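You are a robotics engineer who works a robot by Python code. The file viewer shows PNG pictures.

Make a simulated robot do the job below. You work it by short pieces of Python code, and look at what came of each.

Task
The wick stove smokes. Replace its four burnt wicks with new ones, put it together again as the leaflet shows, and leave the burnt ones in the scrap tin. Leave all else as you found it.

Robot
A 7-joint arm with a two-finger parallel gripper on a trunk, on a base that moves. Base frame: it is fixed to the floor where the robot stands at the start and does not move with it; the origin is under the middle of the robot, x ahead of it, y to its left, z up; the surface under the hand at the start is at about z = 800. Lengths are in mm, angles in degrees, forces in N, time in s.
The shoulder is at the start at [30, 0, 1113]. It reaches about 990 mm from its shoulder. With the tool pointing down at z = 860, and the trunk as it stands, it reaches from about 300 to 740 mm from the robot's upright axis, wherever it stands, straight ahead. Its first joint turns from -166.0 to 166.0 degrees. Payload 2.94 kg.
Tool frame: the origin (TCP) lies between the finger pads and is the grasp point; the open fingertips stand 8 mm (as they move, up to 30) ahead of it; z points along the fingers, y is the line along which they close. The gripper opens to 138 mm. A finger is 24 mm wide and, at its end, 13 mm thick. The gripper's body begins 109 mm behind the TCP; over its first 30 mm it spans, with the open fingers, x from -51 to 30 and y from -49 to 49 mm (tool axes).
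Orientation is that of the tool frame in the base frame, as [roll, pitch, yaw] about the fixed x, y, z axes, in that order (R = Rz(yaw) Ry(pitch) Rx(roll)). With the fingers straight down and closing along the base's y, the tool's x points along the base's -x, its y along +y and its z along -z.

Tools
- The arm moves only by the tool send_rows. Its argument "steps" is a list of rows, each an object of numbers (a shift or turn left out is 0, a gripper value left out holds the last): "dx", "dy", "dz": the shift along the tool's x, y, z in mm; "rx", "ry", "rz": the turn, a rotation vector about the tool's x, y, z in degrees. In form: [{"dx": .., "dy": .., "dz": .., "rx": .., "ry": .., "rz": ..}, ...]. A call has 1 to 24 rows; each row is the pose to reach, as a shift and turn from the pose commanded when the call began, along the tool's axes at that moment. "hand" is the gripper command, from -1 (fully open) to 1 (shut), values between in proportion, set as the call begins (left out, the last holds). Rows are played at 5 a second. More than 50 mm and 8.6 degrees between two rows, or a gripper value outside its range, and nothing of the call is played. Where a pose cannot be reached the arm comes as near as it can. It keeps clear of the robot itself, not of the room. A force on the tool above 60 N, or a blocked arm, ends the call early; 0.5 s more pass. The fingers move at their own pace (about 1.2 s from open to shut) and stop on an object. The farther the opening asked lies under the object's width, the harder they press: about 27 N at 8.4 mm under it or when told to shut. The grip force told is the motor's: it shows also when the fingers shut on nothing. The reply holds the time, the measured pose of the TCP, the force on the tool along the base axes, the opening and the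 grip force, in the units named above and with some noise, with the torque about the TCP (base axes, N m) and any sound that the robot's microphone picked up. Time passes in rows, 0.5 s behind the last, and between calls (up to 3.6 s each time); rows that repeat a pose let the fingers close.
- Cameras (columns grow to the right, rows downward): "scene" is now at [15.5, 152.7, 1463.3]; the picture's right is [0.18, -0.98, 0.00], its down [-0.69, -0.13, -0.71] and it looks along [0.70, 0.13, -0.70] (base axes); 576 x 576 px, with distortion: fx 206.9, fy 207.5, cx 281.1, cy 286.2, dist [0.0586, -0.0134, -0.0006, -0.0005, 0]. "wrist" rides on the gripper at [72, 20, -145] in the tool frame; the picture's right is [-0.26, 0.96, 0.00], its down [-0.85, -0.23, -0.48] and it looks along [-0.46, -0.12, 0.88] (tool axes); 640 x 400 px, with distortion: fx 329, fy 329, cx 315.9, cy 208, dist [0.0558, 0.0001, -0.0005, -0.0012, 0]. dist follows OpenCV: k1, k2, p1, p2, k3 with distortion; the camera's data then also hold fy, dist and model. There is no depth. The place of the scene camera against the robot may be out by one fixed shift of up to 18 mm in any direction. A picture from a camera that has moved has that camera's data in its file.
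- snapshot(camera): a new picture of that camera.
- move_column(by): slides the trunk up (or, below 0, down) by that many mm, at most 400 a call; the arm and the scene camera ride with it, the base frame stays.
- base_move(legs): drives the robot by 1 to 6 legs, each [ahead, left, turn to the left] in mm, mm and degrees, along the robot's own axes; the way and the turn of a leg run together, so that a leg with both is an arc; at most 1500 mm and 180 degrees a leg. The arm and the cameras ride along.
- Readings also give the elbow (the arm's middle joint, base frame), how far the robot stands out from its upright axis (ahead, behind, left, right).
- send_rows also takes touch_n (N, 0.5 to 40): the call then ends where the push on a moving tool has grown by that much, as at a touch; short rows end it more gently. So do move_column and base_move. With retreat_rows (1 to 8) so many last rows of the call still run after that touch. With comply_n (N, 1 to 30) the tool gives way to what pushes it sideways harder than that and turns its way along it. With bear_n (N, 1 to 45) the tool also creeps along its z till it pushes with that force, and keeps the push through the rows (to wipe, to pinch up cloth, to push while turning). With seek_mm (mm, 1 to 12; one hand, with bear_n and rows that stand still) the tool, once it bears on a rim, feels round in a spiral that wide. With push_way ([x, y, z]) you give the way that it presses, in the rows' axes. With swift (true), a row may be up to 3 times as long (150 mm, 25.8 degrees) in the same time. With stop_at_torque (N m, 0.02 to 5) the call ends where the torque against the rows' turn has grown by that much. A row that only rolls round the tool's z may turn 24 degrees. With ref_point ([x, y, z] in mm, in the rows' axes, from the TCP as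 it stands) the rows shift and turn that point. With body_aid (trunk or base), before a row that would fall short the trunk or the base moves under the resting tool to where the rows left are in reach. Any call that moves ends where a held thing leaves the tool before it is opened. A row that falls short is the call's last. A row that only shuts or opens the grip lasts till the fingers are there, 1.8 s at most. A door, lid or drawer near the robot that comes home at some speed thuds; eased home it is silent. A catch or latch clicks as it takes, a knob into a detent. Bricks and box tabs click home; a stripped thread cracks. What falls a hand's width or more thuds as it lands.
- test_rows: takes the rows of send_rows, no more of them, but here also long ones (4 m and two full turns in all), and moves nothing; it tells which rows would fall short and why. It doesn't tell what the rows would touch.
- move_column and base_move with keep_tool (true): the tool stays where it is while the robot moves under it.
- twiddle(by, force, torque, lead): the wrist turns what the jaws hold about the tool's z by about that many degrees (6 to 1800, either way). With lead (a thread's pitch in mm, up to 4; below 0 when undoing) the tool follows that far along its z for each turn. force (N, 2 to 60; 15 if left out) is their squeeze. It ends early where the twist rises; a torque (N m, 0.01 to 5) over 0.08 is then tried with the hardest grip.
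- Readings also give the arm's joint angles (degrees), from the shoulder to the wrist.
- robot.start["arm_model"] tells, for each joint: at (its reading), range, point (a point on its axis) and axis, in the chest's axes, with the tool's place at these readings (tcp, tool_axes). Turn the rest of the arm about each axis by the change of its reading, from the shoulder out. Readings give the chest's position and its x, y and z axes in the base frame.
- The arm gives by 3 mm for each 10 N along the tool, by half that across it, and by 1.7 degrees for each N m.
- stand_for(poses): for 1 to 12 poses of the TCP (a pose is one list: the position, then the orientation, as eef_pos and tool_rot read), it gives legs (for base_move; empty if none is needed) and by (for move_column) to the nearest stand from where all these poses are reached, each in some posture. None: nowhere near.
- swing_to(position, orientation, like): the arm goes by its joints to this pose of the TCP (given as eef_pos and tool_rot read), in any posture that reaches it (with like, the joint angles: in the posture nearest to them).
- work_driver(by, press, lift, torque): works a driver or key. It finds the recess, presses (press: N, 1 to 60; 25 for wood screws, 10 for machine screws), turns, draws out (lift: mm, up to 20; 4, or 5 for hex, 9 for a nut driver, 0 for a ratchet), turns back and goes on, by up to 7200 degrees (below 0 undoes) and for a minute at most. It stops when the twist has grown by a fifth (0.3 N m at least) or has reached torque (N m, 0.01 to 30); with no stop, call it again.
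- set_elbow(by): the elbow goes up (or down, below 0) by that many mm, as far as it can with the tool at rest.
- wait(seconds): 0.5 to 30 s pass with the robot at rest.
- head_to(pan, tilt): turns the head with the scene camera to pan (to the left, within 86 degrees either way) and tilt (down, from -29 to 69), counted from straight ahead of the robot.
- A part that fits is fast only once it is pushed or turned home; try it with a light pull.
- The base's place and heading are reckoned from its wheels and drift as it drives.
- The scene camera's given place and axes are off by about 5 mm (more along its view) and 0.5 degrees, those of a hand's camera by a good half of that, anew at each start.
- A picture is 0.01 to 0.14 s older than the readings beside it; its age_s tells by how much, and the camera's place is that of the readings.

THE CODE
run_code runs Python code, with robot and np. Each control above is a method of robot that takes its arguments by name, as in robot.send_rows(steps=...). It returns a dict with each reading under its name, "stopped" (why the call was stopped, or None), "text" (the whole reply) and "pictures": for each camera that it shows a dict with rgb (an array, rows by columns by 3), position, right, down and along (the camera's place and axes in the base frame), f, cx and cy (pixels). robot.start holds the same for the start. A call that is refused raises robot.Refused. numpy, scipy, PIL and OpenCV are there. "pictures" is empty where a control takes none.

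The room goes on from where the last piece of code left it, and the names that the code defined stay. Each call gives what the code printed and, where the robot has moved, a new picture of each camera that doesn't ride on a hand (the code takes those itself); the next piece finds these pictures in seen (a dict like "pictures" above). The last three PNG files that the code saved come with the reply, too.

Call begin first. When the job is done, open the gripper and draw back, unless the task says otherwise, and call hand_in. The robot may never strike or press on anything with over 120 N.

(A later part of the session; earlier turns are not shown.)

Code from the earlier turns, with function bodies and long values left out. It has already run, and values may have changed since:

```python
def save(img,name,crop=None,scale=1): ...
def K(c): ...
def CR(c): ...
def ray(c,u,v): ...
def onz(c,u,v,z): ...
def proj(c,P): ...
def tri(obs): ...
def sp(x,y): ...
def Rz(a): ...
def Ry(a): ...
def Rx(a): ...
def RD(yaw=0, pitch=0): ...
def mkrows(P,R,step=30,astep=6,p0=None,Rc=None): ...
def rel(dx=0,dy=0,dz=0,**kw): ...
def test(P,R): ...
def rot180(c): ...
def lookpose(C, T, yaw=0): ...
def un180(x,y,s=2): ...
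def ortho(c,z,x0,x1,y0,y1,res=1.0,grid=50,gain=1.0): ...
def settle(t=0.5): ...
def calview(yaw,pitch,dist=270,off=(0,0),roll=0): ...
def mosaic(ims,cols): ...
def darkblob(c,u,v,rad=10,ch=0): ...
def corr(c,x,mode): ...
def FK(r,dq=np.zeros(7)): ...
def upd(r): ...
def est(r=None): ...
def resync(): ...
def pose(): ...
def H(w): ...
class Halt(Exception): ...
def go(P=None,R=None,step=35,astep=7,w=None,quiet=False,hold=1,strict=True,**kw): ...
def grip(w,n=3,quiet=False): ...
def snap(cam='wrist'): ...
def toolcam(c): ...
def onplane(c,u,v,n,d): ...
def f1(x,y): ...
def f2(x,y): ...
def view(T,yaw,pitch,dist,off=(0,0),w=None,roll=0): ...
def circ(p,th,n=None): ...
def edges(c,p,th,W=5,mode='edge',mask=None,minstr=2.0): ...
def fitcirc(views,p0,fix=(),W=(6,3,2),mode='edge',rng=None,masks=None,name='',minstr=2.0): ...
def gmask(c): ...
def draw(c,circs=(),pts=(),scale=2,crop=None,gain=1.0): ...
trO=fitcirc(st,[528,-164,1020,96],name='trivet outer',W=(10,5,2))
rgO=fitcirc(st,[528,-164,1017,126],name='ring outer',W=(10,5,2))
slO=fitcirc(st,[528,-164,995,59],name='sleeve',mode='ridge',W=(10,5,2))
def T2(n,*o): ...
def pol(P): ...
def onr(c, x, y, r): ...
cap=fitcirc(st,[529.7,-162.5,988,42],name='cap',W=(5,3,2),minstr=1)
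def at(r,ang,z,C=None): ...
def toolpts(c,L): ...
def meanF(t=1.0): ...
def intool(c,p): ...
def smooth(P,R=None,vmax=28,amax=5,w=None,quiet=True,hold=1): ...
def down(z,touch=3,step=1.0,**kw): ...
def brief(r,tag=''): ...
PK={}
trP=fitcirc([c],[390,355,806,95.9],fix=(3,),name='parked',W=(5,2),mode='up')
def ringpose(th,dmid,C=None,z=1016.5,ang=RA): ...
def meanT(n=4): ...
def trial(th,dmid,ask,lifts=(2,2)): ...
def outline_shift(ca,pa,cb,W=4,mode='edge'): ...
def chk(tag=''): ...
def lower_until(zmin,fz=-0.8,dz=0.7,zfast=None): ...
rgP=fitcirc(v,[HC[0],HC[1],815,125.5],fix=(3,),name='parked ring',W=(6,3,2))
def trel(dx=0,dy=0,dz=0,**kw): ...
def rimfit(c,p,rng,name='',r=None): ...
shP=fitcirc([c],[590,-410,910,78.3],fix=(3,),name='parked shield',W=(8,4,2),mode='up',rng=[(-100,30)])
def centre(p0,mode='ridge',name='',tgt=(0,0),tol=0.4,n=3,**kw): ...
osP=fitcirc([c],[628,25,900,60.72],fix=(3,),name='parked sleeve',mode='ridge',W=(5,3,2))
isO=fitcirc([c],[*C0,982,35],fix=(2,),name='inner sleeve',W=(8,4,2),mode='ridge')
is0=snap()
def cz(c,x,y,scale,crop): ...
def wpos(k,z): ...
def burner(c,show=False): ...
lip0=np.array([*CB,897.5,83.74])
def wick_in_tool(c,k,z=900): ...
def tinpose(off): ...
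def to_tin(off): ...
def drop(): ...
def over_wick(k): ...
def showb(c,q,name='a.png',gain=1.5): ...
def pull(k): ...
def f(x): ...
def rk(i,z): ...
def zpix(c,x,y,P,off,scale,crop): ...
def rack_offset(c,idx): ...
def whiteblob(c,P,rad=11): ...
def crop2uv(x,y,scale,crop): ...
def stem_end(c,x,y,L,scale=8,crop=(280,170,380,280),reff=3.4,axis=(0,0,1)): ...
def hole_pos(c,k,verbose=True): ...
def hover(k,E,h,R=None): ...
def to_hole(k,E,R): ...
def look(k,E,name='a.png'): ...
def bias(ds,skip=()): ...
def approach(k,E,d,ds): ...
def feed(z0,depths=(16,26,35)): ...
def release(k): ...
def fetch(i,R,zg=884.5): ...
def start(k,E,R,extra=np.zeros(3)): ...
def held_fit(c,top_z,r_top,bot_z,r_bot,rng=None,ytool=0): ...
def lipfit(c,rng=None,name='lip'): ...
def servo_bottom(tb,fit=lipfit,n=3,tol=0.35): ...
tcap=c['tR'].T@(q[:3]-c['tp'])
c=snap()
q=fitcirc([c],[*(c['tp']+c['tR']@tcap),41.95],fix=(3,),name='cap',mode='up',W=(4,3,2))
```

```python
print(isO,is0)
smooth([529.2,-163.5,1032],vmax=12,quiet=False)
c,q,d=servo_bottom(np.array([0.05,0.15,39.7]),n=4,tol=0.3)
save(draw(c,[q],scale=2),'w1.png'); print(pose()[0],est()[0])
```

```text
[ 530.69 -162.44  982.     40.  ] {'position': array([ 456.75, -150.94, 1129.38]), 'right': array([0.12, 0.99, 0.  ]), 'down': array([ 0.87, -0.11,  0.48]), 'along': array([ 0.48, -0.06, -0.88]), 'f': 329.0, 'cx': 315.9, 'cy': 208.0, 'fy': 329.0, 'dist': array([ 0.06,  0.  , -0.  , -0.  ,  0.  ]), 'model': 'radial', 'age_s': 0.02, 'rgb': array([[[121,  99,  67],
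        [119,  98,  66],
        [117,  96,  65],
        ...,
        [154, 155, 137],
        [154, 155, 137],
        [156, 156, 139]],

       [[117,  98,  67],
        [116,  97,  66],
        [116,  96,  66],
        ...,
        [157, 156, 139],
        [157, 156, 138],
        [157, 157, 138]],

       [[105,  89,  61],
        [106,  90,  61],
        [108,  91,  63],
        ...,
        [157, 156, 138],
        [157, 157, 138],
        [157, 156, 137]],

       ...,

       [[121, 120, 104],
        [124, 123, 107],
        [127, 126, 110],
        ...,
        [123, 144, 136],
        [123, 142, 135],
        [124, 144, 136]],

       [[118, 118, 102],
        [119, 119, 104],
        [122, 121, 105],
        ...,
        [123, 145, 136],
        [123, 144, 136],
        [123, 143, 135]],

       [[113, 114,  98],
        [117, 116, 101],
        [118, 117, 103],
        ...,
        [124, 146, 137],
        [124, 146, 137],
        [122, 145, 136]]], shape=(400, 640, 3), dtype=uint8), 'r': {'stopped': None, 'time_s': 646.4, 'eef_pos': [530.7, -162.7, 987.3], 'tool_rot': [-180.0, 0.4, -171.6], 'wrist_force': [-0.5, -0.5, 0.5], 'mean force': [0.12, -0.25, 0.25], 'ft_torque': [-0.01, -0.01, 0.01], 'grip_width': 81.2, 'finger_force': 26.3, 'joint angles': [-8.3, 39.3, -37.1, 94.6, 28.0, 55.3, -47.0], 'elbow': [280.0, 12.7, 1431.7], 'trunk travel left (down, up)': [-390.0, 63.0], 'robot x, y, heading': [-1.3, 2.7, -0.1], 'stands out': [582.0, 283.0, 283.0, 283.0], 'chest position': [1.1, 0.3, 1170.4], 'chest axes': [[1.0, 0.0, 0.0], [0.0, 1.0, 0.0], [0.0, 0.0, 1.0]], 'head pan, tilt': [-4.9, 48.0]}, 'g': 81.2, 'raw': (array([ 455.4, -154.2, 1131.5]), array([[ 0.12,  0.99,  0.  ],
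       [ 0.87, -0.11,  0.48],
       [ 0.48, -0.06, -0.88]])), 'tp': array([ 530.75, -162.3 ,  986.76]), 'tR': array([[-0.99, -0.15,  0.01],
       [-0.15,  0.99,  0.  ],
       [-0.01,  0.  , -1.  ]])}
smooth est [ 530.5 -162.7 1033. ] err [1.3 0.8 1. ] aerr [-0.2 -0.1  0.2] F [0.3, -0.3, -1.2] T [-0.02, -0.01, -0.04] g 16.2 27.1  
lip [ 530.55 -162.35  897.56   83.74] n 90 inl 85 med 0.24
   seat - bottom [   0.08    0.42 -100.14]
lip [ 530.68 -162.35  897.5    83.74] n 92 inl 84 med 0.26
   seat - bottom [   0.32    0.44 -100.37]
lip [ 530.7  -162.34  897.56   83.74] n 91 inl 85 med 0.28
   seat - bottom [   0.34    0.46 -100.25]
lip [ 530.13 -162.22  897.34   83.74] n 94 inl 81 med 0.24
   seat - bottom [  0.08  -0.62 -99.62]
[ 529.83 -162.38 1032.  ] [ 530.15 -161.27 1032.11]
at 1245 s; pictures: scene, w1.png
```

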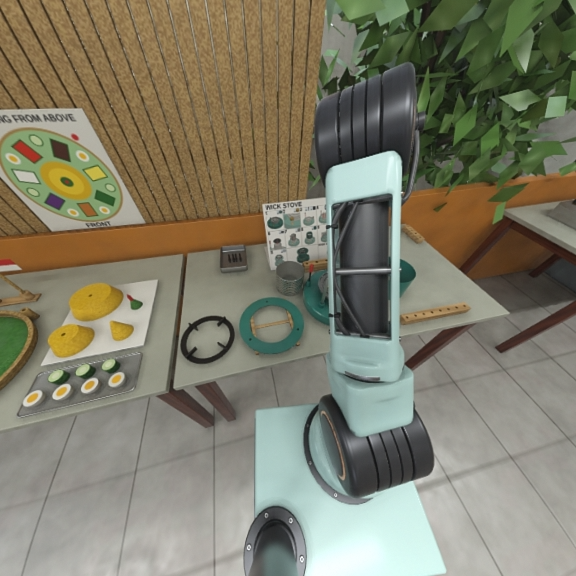

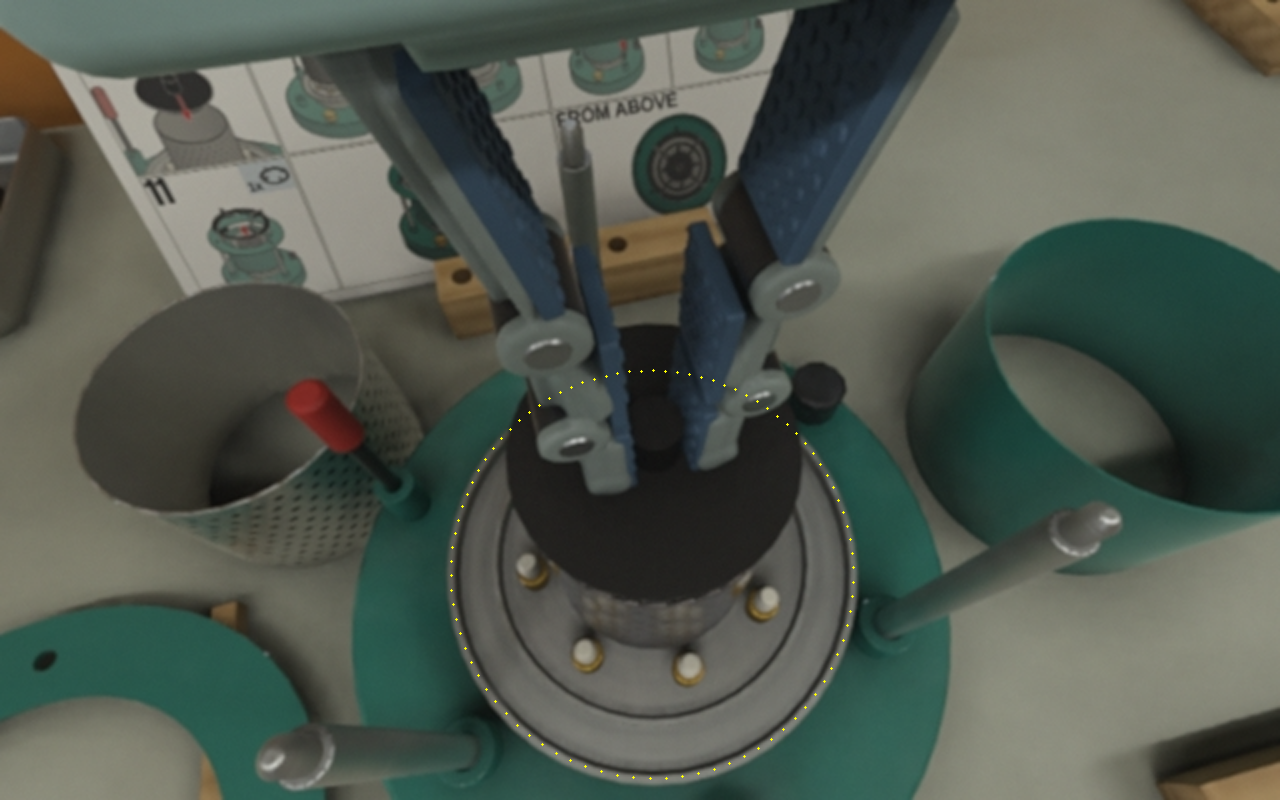

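```python
print(meanT(3))
smooth([529.8,-162.8,1024.5],vmax=3,quiet=False)
c,q,d=servo_bottom(np.array([0.05,0.15,39.7]),n=2,tol=0.5)
lower_until(1014.5,fz=0.3,dz=1.0)
c=snap(); q=fitcirc([c],[*(c['tp']+c['tR']@tcap),41.95],fix=(3,),name='cap',mode='up',W=(4,3,2)); print(c['tR'].T@(q[:3]-c['tp'])); ql=lipfit(c); print(q[:3]-ql[:3], cap[:3]-lip0[:3])
save(draw(c,[q],scale=2),'w1.png')
```

```text
(array([ 0.27, -0.63, -1.13]), array([0.01, 0.01, 0.  ]))
smooth est [ 531.5 -163.7 1024.5] err [ 1.7 -0.9 -0. ] aerr [-0.2 -0.   0.2] F [-0.2, 0.1, -1.3] T [-0.04, -0.02, -0.01] g 16.2 26.5  
lip [ 530.57 -162.88  897.15   83.74] n 96 inl 84 med 0.21
   seat - bottom [ -0.77   0.7  -92.02]
lip [ 530.59 -162.86  896.86   83.74] n 93 inl 80 med 0.25
   seat - bottom [  0.08  -0.6  -92.07]
1023.5 1023.8 [ 0.2   0.55 -0.7 ] [-0.01  0.    0.01]
1022.5 1022.1 [ 0.6   0.35 -0.4 ] [-0.01 -0.01 -0.03]
1021.5 1021.8 [ 0.2  -0.15 -0.9 ] [-0.01  0.01 -0.01]
1020.5 1020.8 [-0.35  0.   -1.2 ] [-0.01  0.01 -0.01]
1019.5 1019.5 [ 0.  -0.7 -0.8] [0.02 0.01 0.02]
1018.5 1019.0 [ 0.4  -0.2  -0.85] [-0.01 -0.01 -0.01]
1017.5 1017.4 [ 0.25  0.35 -0.6 ] [-0.01  0.02 -0.01]
1016.5 1016.3 [-0.05 -0.15 -0.65] [ 0.01  0.01 -0.01]
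1015.5 1016.2 [ 0.1  -0.45 -0.6 ] [ 0.01 -0.03 -0.01]
1014.5 1014.1 [-0.3   0.25 -0.5 ] [ 0.01 -0.01  0.01]
cap [ 530.44 -161.76  983.52   41.95] n 85 inl 84 med 0.24
[ 0.17  0.24 31.04]
lip [ 530.34 -161.98  896.57   83.74] n 98 inl 87 med 0.18
[ 0.1   0.22 86.95] [ 0.34 -0.17 87.14]
at 1263 s; pictures: scene, w1.png
```

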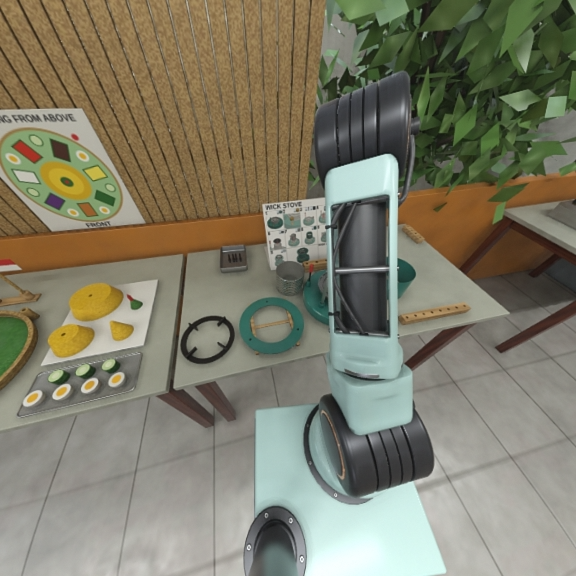

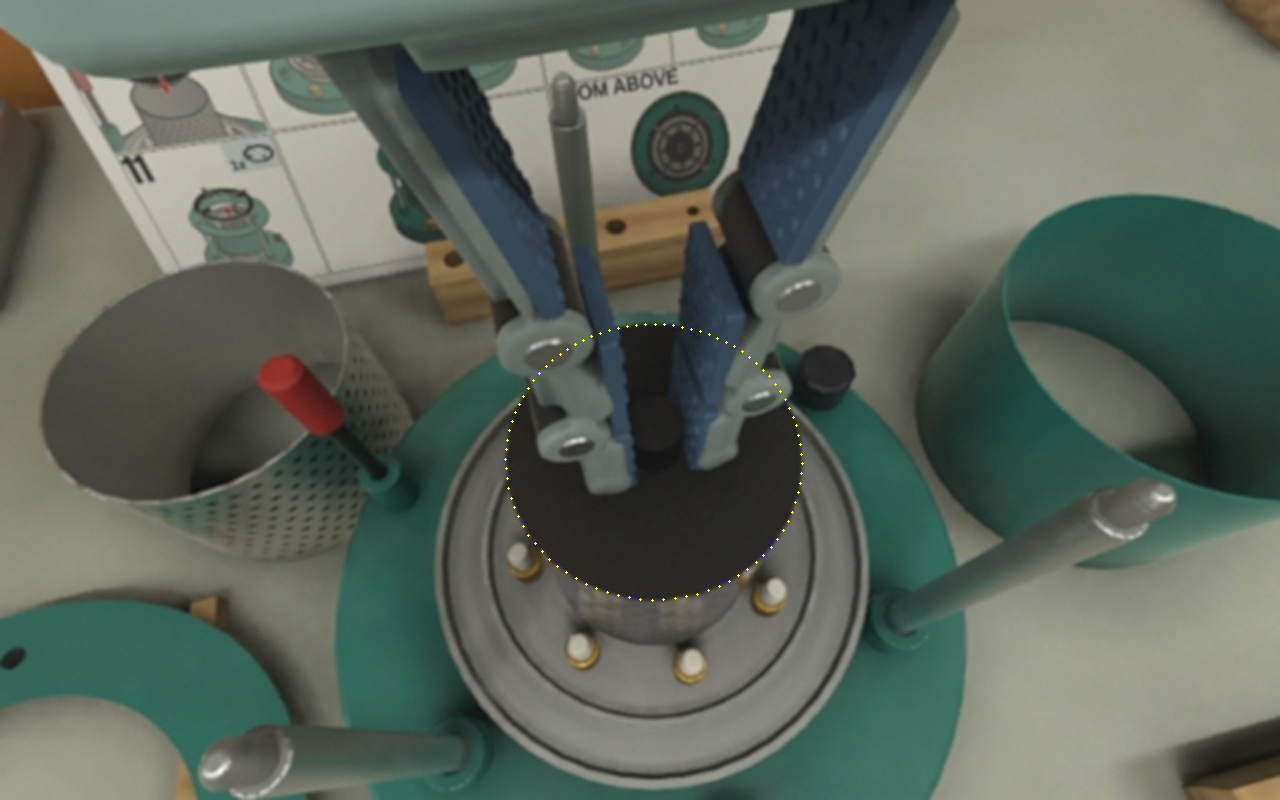

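```python
lower_until(1012.5,fz=0.5,dz=0.6)
c=snap(); q=fitcirc([c],[*(c['tp']+c['tR']@tcap),41.95],fix=(3,),name='cap',mode='up',W=(4,3,2)); print(c['tR'].T@(q[:3]-c['tp'])); ql=lipfit(c); print(q[:3]-ql[:3], cap[:3]-lip0[:3])
```

```text
1013.9 1014.1 [-0.55 -0.2  -0.05] [ 0.02 -0.01 -0.01]
1013.3 1014.3 [ 0.   -0.35  2.35] [ 0.1   0.01 -0.01]
cap [ 530.7  -162.07  983.72   41.95] n 88 inl 84 med 0.23
[ 0.17  0.23 31.01]
lip [ 530.66 -162.26  896.84   83.74] n 95 inl 86 med 0.18
[ 0.04  0.18 86.88] [ 0.34 -0.17 87.14]
at 1266 s; pictures: scene
```

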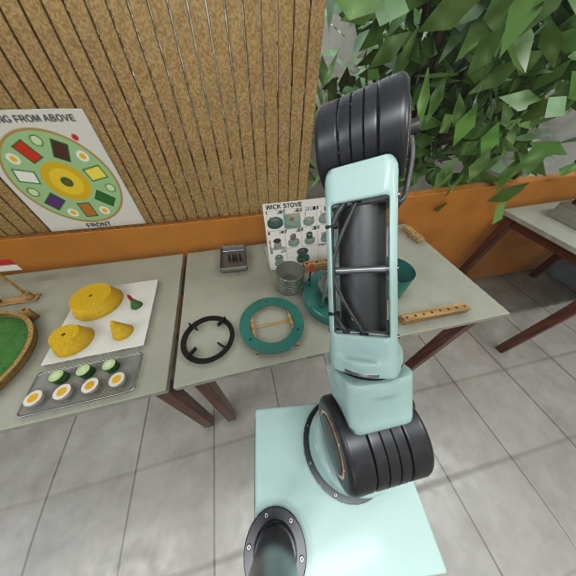

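```python
rel(dz=1.0,step=1,quiet=True,hold=1)
grip(19,3); grip(26,3)
smooth([*pose()[0][:2],1075],vmax=10,quiet=False)
grip(90,5)
c=snap(); q=fitcirc([c],cap,fix=(3,),name='cap',mode='up',W=(4,3,2)); ql=lipfit(c); print(q[:3]-ql[:3], cap[:3]-lip0[:3])
q2=fitcirc([c],[*q,0,0],fix=(3,),name='cap tilt',mode='up',W=(3,2))
save(draw(c,[],scale=2,gain=1.4),'w1.png')
```

```text
grip est [ 530.3 -161.7 1014.6] err [1.1 0.5 0.3] aerr [-0.1  0.   0.1] F [-0.9, 0.3, 0.3] T [0.01, 0.04, 0.04] g 18.7 0.1  mean force: [-0.14, 0.23, 0.08]
grip est [ 530.3 -161.7 1014.6] err [1.1 0.5 0.3] aerr [-0.1  0.   0.1] F [0.9, 0.1, 0.6] T [0.0, -0.03, 0.01] g 26.0 0.2  mean force: [0.09, -0.24, -0.18]
smooth est [ 530.1 -162.1 1075. ] err [ 1.   0.1 -0. ] aerr [-0.2  0.   0.1] F [0.4, -0.3, -0.4] T [0.0, 0.0, 0.03] g 26.0 0.0  
grip est [ 530.2 -162.1 1075.5] err [1.1 0.1 0.5] aerr [-0.2 -0.   0.1] F [-0.6, 0.9, -0.3] T [-0.02, 0.01, -0.01] g 89.8 0.1  mean force: [-0.03, 0.05, -0.08]
cap [ 530.14 -162.43  983.68   41.95] n 110 inl 105 med 0.22
lip [ 530.3  -162.71  897.5    83.74] n 119 inl 111 med 0.19
[-0.16  0.28 86.18] [ 0.34 -0.17 87.14]
cap tilt [ 530.16 -162.37  983.47   41.95   -0.57   -0.22] n 111 inl 107 med 0.04
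at 1273 s; pictures: scene, w1.png
```

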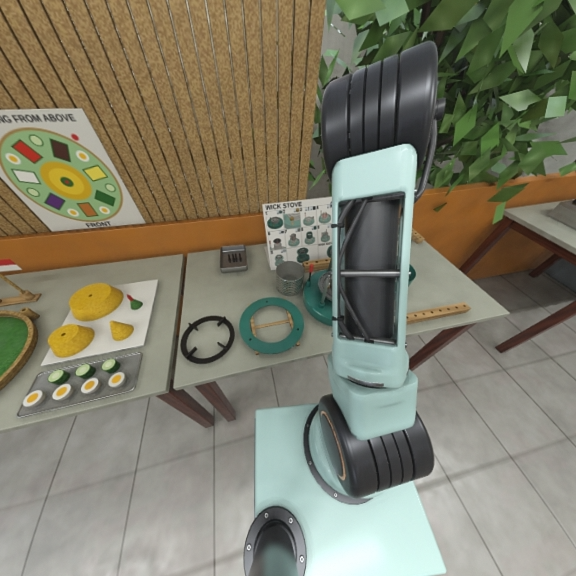

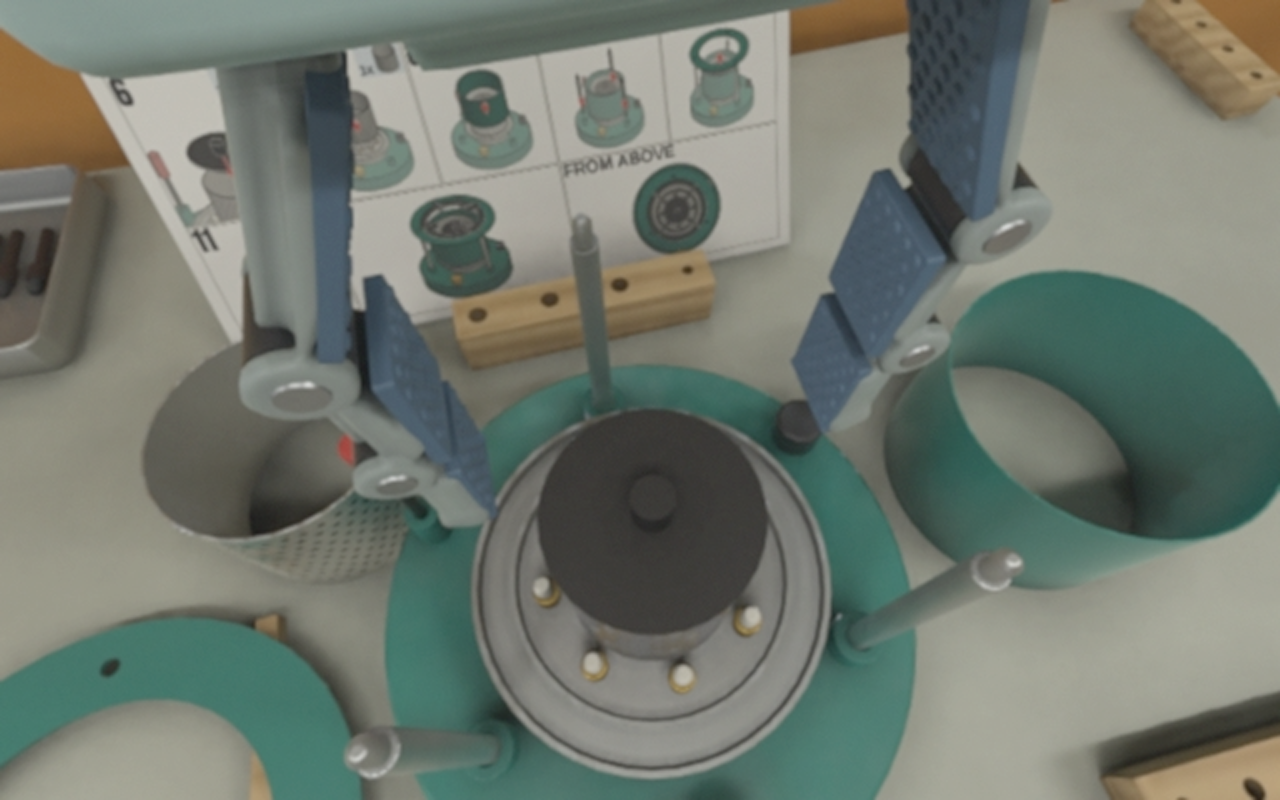

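```python
smooth([627.1,26.9,1075],vmax=28,w=138.2,quiet=False)
smooth([627.1,26.9,950],vmax=20,quiet=False)
c,q,t=centre(osP,name='os',n=3,tol=0.5)
save(draw(c,[q],scale=2,gain=1.3),'w1.png')
```

```text
smooth est [ 626.2   27.2 1076. ] err [-0.9  0.3  1. ] aerr [-0.2  0.2  0.1] F [-0.2, -0.4, 0.3] T [0.02, 0.02, -0.01] g 137.8 0.0  
smooth est [626.1  27.  949.6] err [-1.   0.1 -0.4] aerr [-0.   0.1  0.1] F [-0.3, 0.3, -0.1] T [0.02, -0.01, 0.02] g 137.8 0.0  
os [628.08  26.28 899.46  60.72] n 108 inl 106 med 0.21
   in tool [-1.79 -1.01 50.22]
os [628.24  26.07 899.54  60.72] n 109 inl 107 med 0.22
   in tool [ 0.96  0.05 50.26]
os [628.36  26.02 899.22  60.72] n 110 inl 106 med 0.23
   in tool [ 0.09 -0.4  50.46]
at 1280 s; pictures: scene, w1.png
```

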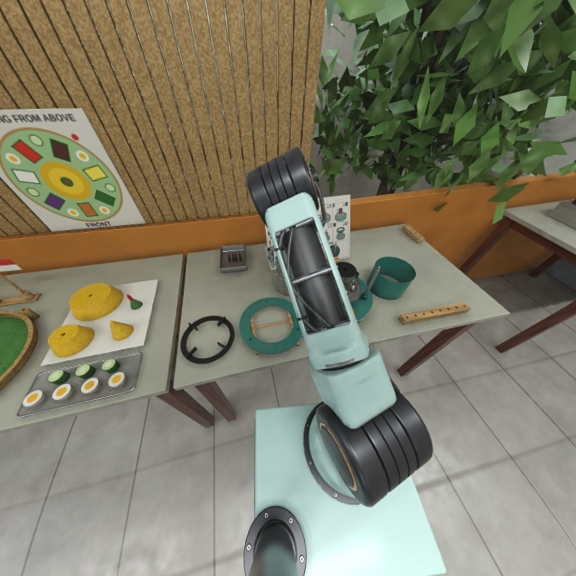

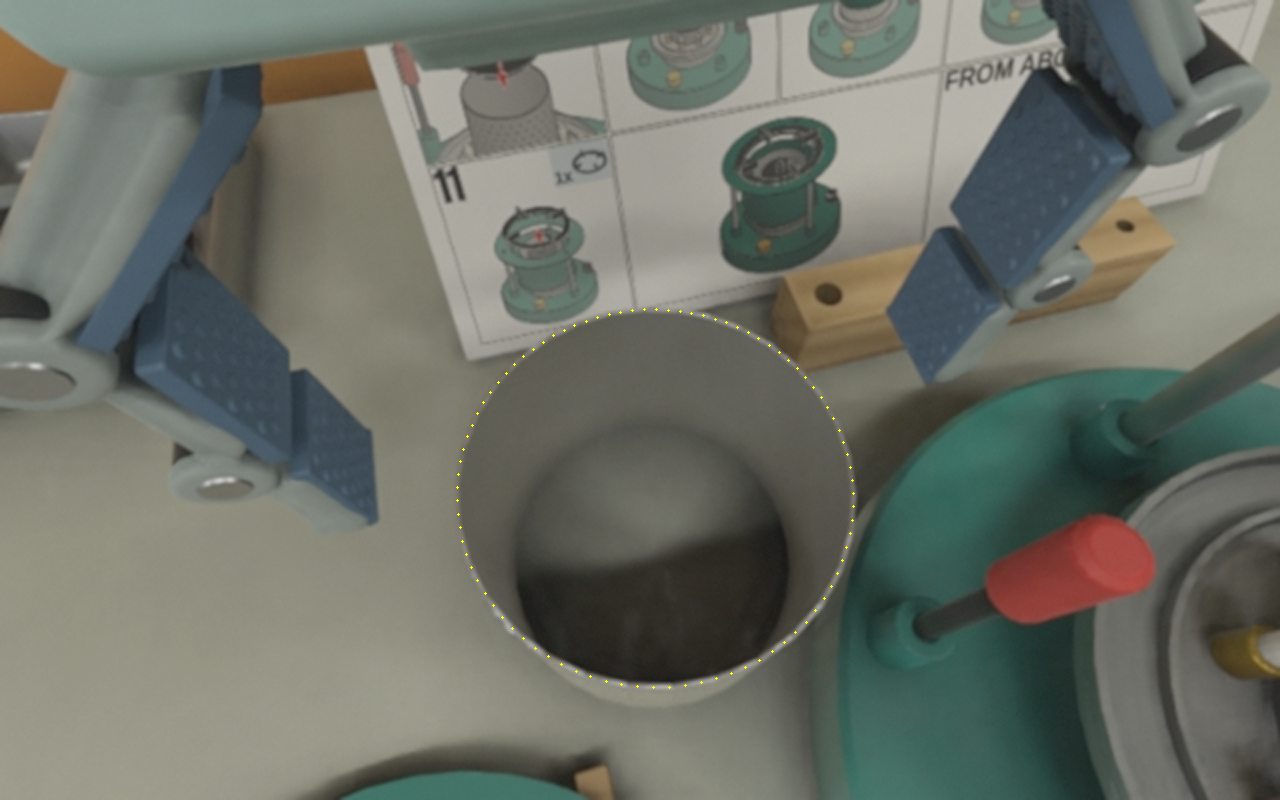

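```python
smooth([*pose()[0][:2],918],vmax=10,quiet=False)
r=down(892,touch=3,step=4); brief(r)
c,q,t=centre(osP,name='os',n=3,tol=0.5)
save(draw(c,[q],scale=2,gain=1.3),'w1.png')
```

```text
smooth est [626.8  25.4 917.6] err [-1.2 -0.6 -0.4] aerr [-0.2  0.1  0.1] F [-0.1, -1.3, -1.5] T [-0.01, 0.01, 0.01] g 137.8 0.2  
 est [628.4  25.6 892.6] err [ 0.3 -0.5  0.6] aerr [-0.2 -0.   0.1] F [0.0, 0.2, 0.2] T [-0.01, 0.04, -0.01] g 137.8 0.0  
os [628.5   26.51 901.21  60.72] n 100 inl 74 med 0.26
   in tool [-0.29  0.63 -8.4 ]
os [628.28  26.5  900.71  60.72] n 107 inl 75 med 0.44
   in tool [-0.35  0.75 -8.59]
os [628.34  26.62 900.38  60.72] n 108 inl 74 med 0.47
   in tool [-0.09 -0.88 -8.33]
at 1284 s; pictures: scene, w1.png
```

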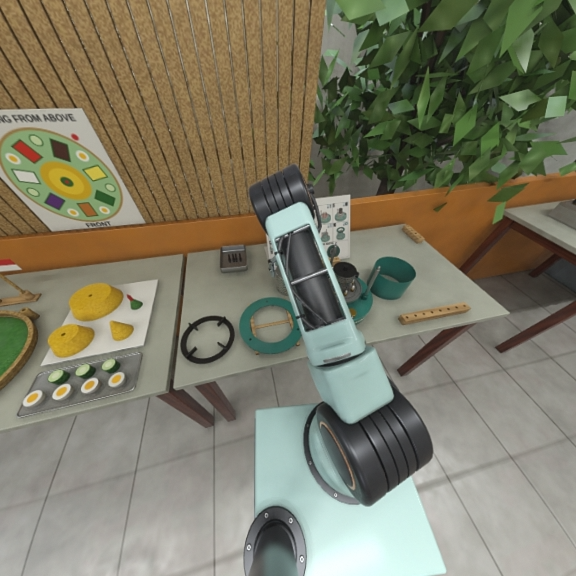

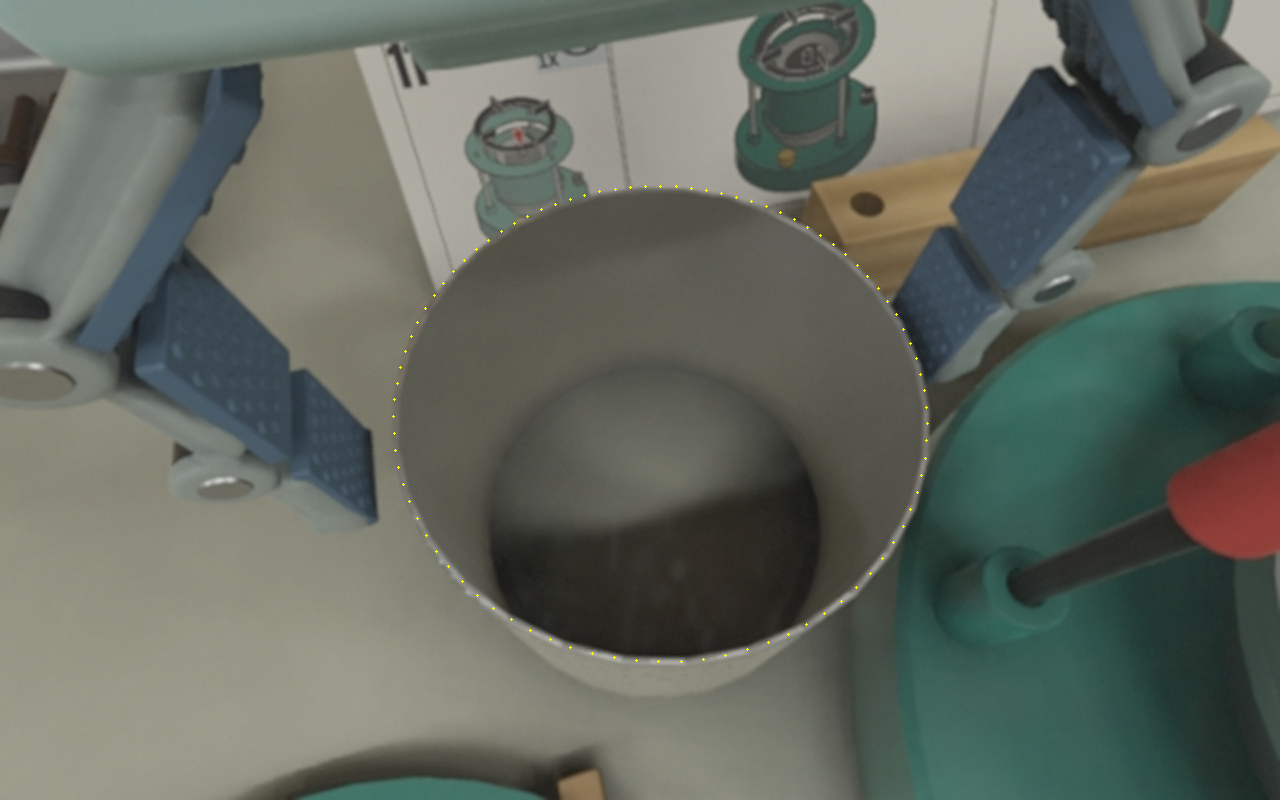

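```python
trel(0,-0.4,0,quiet=True,hold=1)
grip(128,3); grip(123,3); grip(119,3); grip(110,4)
print(meanT(2))
smooth([*pose()[0][:2],912],vmax=5,quiet=False); print(meanT(2))
c=snap(); a,b,ta,tb=held_fit(c,-7.5,60.72,92,60.0,rng=None)
save(draw(c,[a,b],scale=2,gain=1.3),'w1.png')
```

```text
grip est [628.4  26.8 891.9] err [-0.1 -0.3 -0.1] aerr [-0.2  0.   0.1] F [-0.1, -0.7, -0.1] T [0.0, 0.01, 0.02] g 127.9 0.0  mean force: [0.55, -0.13, -0.12]
grip est [628.4  26.7 892. ] err [-0.1 -0.4 -0. ] aerr [-0.2  0.   0.1] F [-0.4, -0.6, 0.0] T [0.03, -0.02, 0.01] g 122.9 0.1  mean force: [0.18, -0.29, 0.23]
grip est [628.4  27.4 892. ] err [-0.1  0.2 -0. ] aerr [-0.2  0.   0.2] F [-0.8, -0.4, 0.9] T [0.11, 0.0, 0.01] g 122.6 10.4  mean force: [0.24, -0.18, 0.45]
grip est [628.4  26.7 892. ] err [-0.1 -0.4  0. ] aerr [-0.2 -0.   0.1] F [0.0, -0.1, 0.1] T [-0.07, -0.04, 0.03] g 122.6 26.5  mean force: [-0.14, 0.0, 0.25]
(array([-0.1 ,  0.8 ,  0.85]), array([-0.08, -0.04,  0.02]))
smooth est [627.8  26.8 911.1] err [-0.7 -0.3 -0.9] aerr [-0.2  0.   0.1] F [0.6, 0.0, -0.9] T [0.01, 0.04, 0.01] g 122.6 26.5  
(array([-0.4 ,  0.05, -1.35]), array([-0.03, -0.04,  0.  ]))
top [628.    27.59 919.76  60.72] n 110 inl 79 med 0.46
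bottom [627.63  27.32 819.31  60.  ] n 90 inl 86 med 0.09
in tool [-0.14  0.55 -8.6 ] [ 0.15  0.7  91.85]
at 1293 s; pictures: scene, w1.png
```

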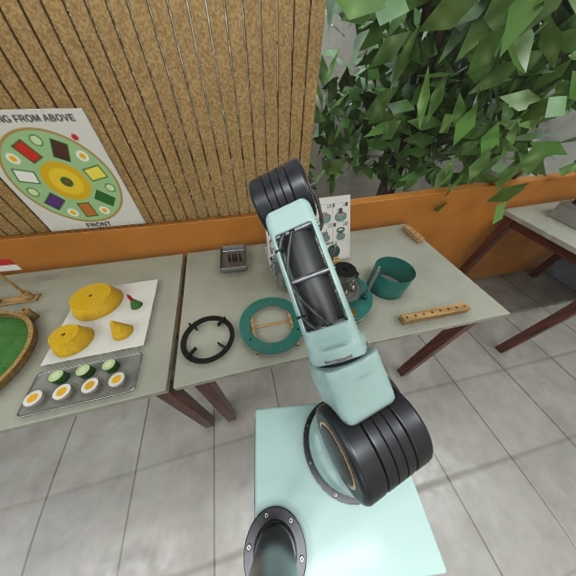

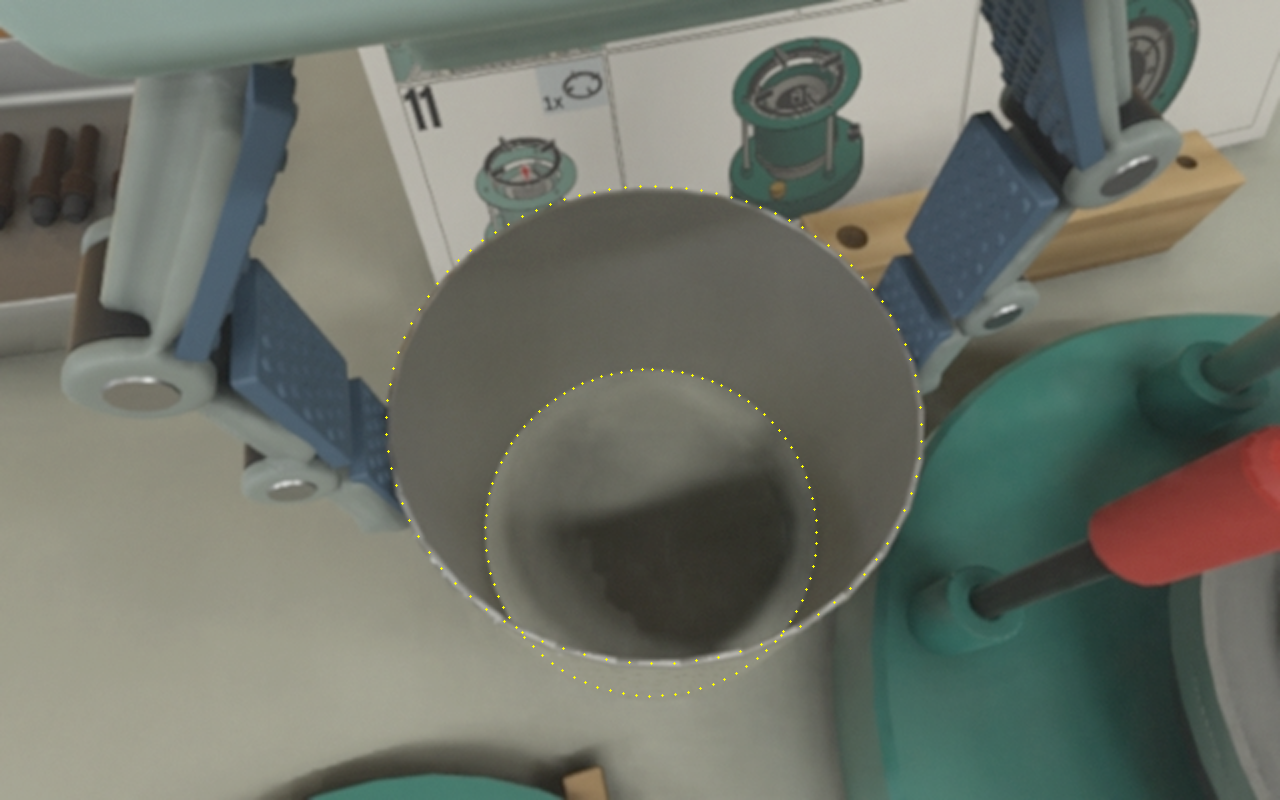

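```python
smooth([*pose()[0][:2],1142],vmax=20,quiet=False)
smooth([529.2,-163.3,1142],vmax=18,quiet=False)
c=snap(); a,b,ta,tb2=held_fit(c,-8.3,60.72,92,60.0,rng=None)
save(draw(c,[lip0],scale=2,gain=1.3),'w1.png')
```

```text
smooth est [ 628.7   27.9 1142.2] err [0.2 0.8 0.2] aerr [-0.2  0.1  0.1] F [0.0, 0.7, -1.4] T [-0.01, -0.04, 0.01] g 122.6 26.1  
smooth est [ 529.6 -163.7 1143.2] err [ 0.4 -0.4  1.2] aerr [-0.2  0.1  0.1] F [0.2, 1.0, -2.6] T [0.0, 0.0, -0.03] g 122.6 26.5  
top [ 529.23 -162.87 1152.1    60.72] n 109 inl 72 med 0.44
bottom [ 528.81 -163.29 1051.81   60.  ] n 77 inl 66 med 0.12
in tool [-0.08  0.59 -8.78] [ 0.26  0.57 91.51]
at 1301 s; pictures: scene, w1.png
```

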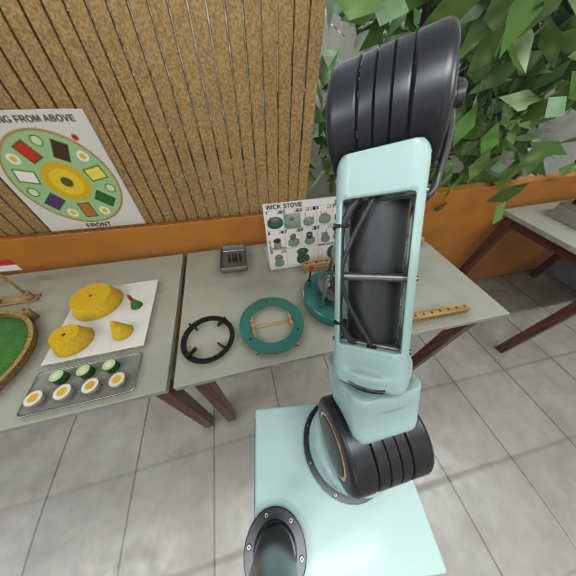

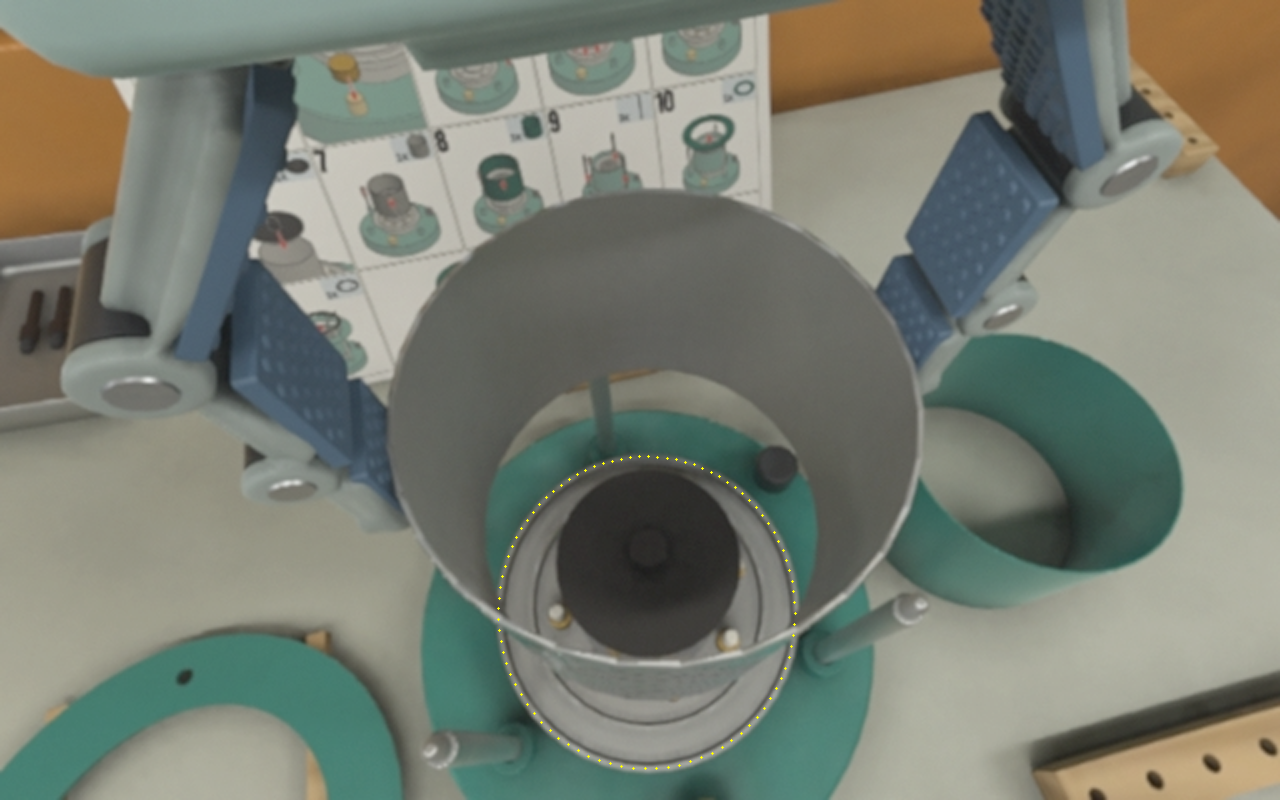

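```python
tb=np.array([0.2,0.62,91.7])
c,q,d=servo_bottom(tb,n=2,tol=0.6)
smooth([*pose()[0][:2],1090],vmax=10,quiet=False)
r=down(1022,touch=3,step=4); brief(r)
c=snap(); q=lipfit(c); print(q[:3]-(c['tp']+c['tR']@tb))
save(draw(c,[q],scale=2,gain=1.3),'w1.png')
```

```text
lip [ 529.2  -162.97  897.68   83.74] n 118 inl 118 med 0.2
   seat - bottom [   0.35    0.26 -158.24]
smooth est [ 528.8 -162.4 1090.3] err [-0.4  0.9  0.3] aerr [-0.2 -0.   0.1] F [1.1, 0.5, -2.4] T [-0.01, -0.02, 0.01] g 122.6 25.7  
 est [ 528.8 -162.9 1021.9] err [-0.4  0.4 -0.1] aerr [-0.2  0.1  0.1] F [-0.8, 1.0, -1.3] T [-0.01, 0.0, -0.03] g 122.6 26.1  
lip [ 530.36 -162.61  899.7    83.74] n 57 inl 48 med 0.2
[  1.65   0.33 -30.97]
at 1306 s; pictures: scene, w1.png
```

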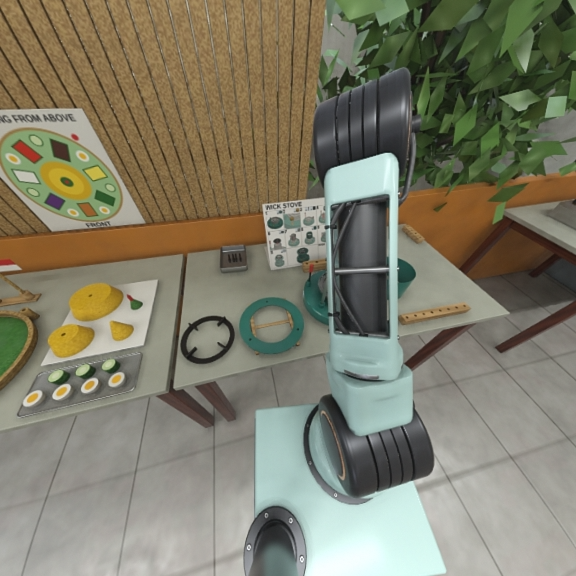

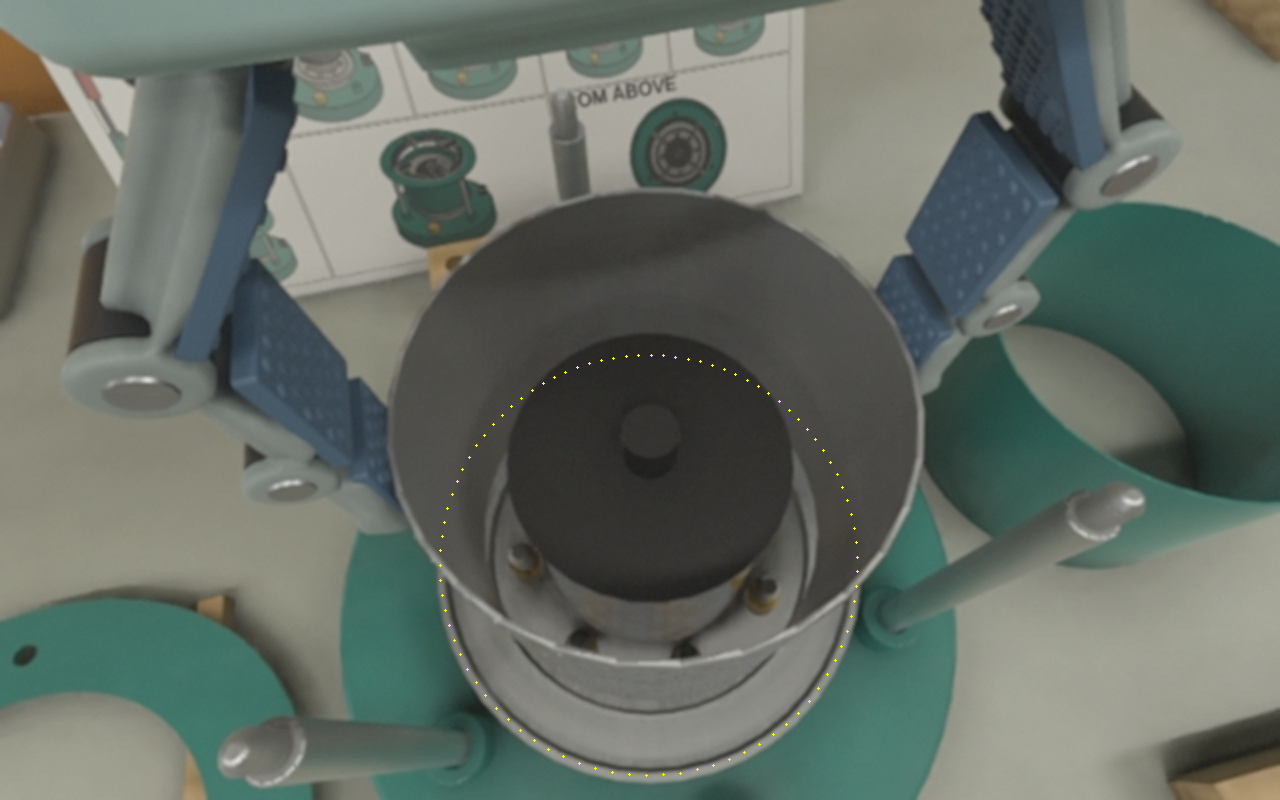

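```python
def os_check(tag=''):
    c=snap()
    qc=fitcirc([c],[*cap[:2],984,41.95],fix=(3,),name='cap',mode='up',W=(4,3,2),minstr=1.0)
    ql=fitcirc([c],[*lip0[:2],qc[2]-86.7,83.74],fix=(2,3),name='lip',W=(4,2),mode='ridge',rng=[(115,262)])
    B=c['tp']+c['tR']@tb
    print(tag,'cap-B',qc[:3]-B,'lip-B',ql[:3]-B,'cmd',pose()[0]); return c,qc,ql,B
c,qc,ql,B=os_check()
r=down(996,touch=3,step=2); brief(r)
c,qc,ql,B=os_check()
save(draw(c,[],scale=2,gain=1.6),'w1.png')
```

```text
cap [ 529.66 -162.2   984.74   41.95] n 119 inl 116 med 0.2
lip [ 530.22 -162.56  898.04   83.74] n 68 inl 56 med 0.2
 cap-B [ 0.95  0.74 54.07] lip-B [  1.51   0.38 -32.63] cmd [ 529.2 -163.3 1022. ]
 est [ 529.4 -162.6  996.3] err [0.2 0.7 0.3] aerr [-0.2  0.1  0.2] F [-0.2, -0.5, -2.3] T [0.01, 0.03, 0.02] g 122.6 26.2  
cap [ 529.24 -161.56  984.62   41.95] n 114 inl 110 med 0.12
lip [ 530.26 -161.97  897.92   83.74] n 64 inl 52 med 0.23
 cap-B [ 0.25  0.95 80.1 ] lip-B [ 1.26  0.54 -6.6 ] cmd [ 529.2 -163.3  996. ]
at 1309 s; pictures: scene, w1.png
```

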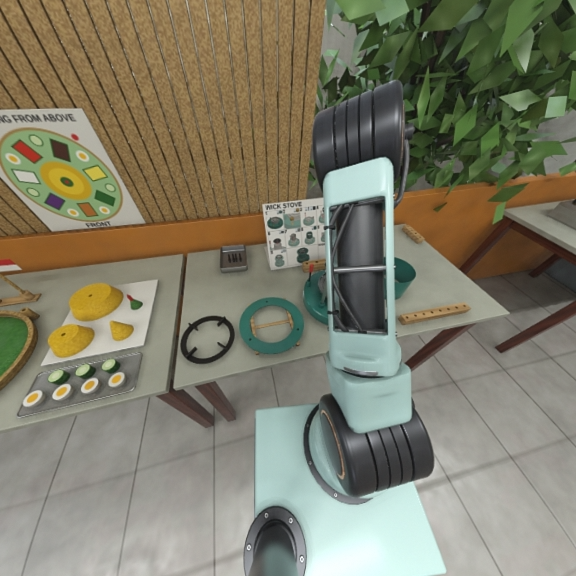

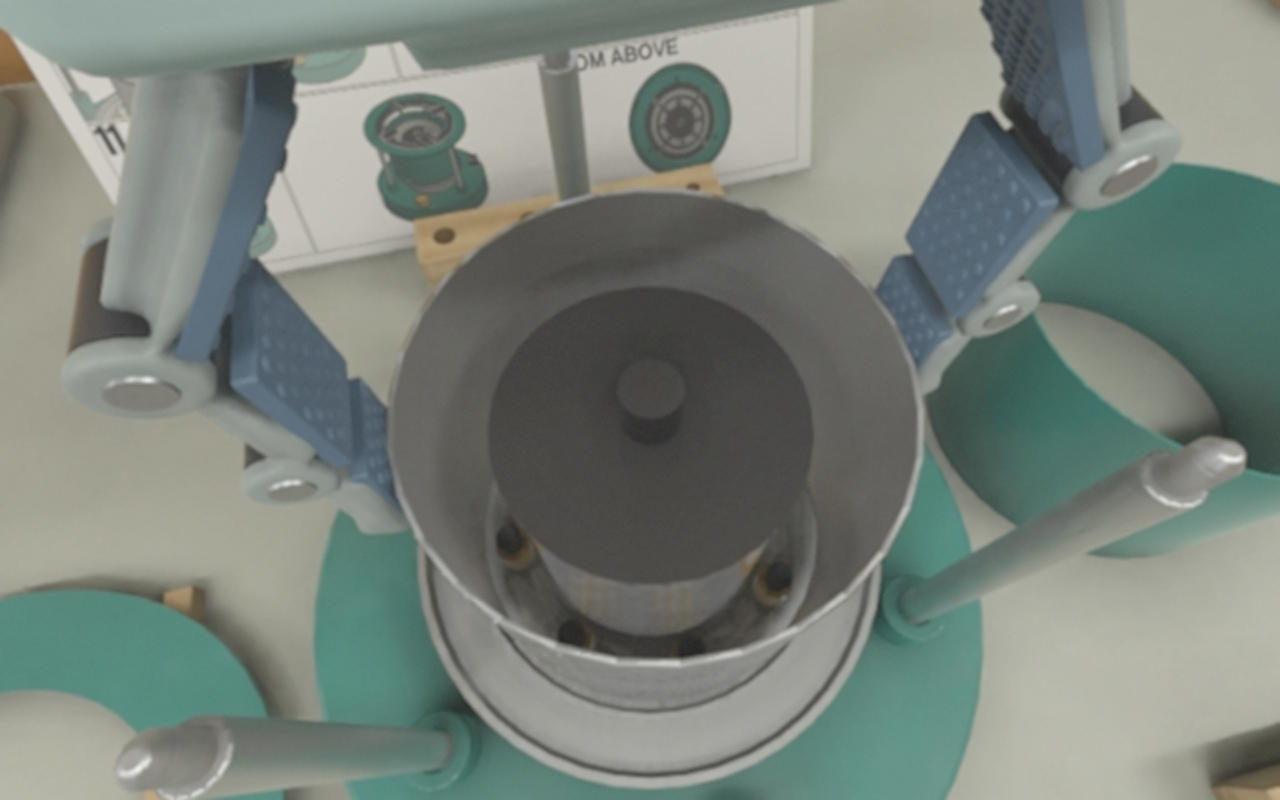

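```python
go(pose()[0]+[0.6,0.6,-2.5],quiet=True,hold=2)
c,qc,ql,B=os_check()
print(meanT(2))
lower_until(983.5,fz=-0.3,dz=1.0)
c,qc,ql,B=os_check()
save(draw(c,[],scale=2,gain=1.6),'w1.png')
```

```text
cap [ 529.66 -162.57  984.26   41.95] n 114 inl 111 med 0.02
lip [ 530.72 -163.05  897.56   83.74] n 66 inl 57 med 0.17
 cap-B [-1.03  1.03 82.22] lip-B [ 0.03  0.55 -4.48] cmd [ 529.8 -162.7  993.5]
(array([-0.2 , -0.2 , -1.85]), array([ 0.  , -0.01, -0.01]))
992.5 993.1 [-0.8   0.15 -2.2 ] [ 0.03  0.01 -0.02]
991.5 991.6 [ 0.3  -0.05 -1.55] [-0.01 -0.01 -0.01]
990.5 991.2 [-0.25  0.05 -1.45] [-0.01 -0.01  0.03]
989.5 989.8 [-0.05 -0.2  -2.  ] [-0.01 -0.01 -0.02]
988.5 988.6 [-0.25 -0.15 -1.95] [-0.02  0.01 -0.03]
987.5 987.4 [ 0.85  0.25 -1.5 ] [0.   0.01 0.04]
986.5 986.4 [ 0.05  0.4  -1.45] [-0.01 -0.01  0.01]
985.5 986.2 [-0.3  0.4 -1.1] [-0.01  0.01  0.01]
984.5 985.5 [ 0.5   0.15 -0.4 ] [0.08 0.02 0.01]
983.5 985.5 [0.25 0.45 2.35] [-0.    0.04  0.01]
cap [ 529.55 -162.22  984.62   41.95] n 110 inl 109 med 0.21
lip [ 530.67 -162.68  897.92   83.74] n 66 inl 56 med 0.22
 cap-B [-0.5   1.07 90.48] lip-B [0.63 0.62 3.78] cmd [ 529.8 -162.7  983.5]
at 1326 s; pictures: scene, w1.png
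```

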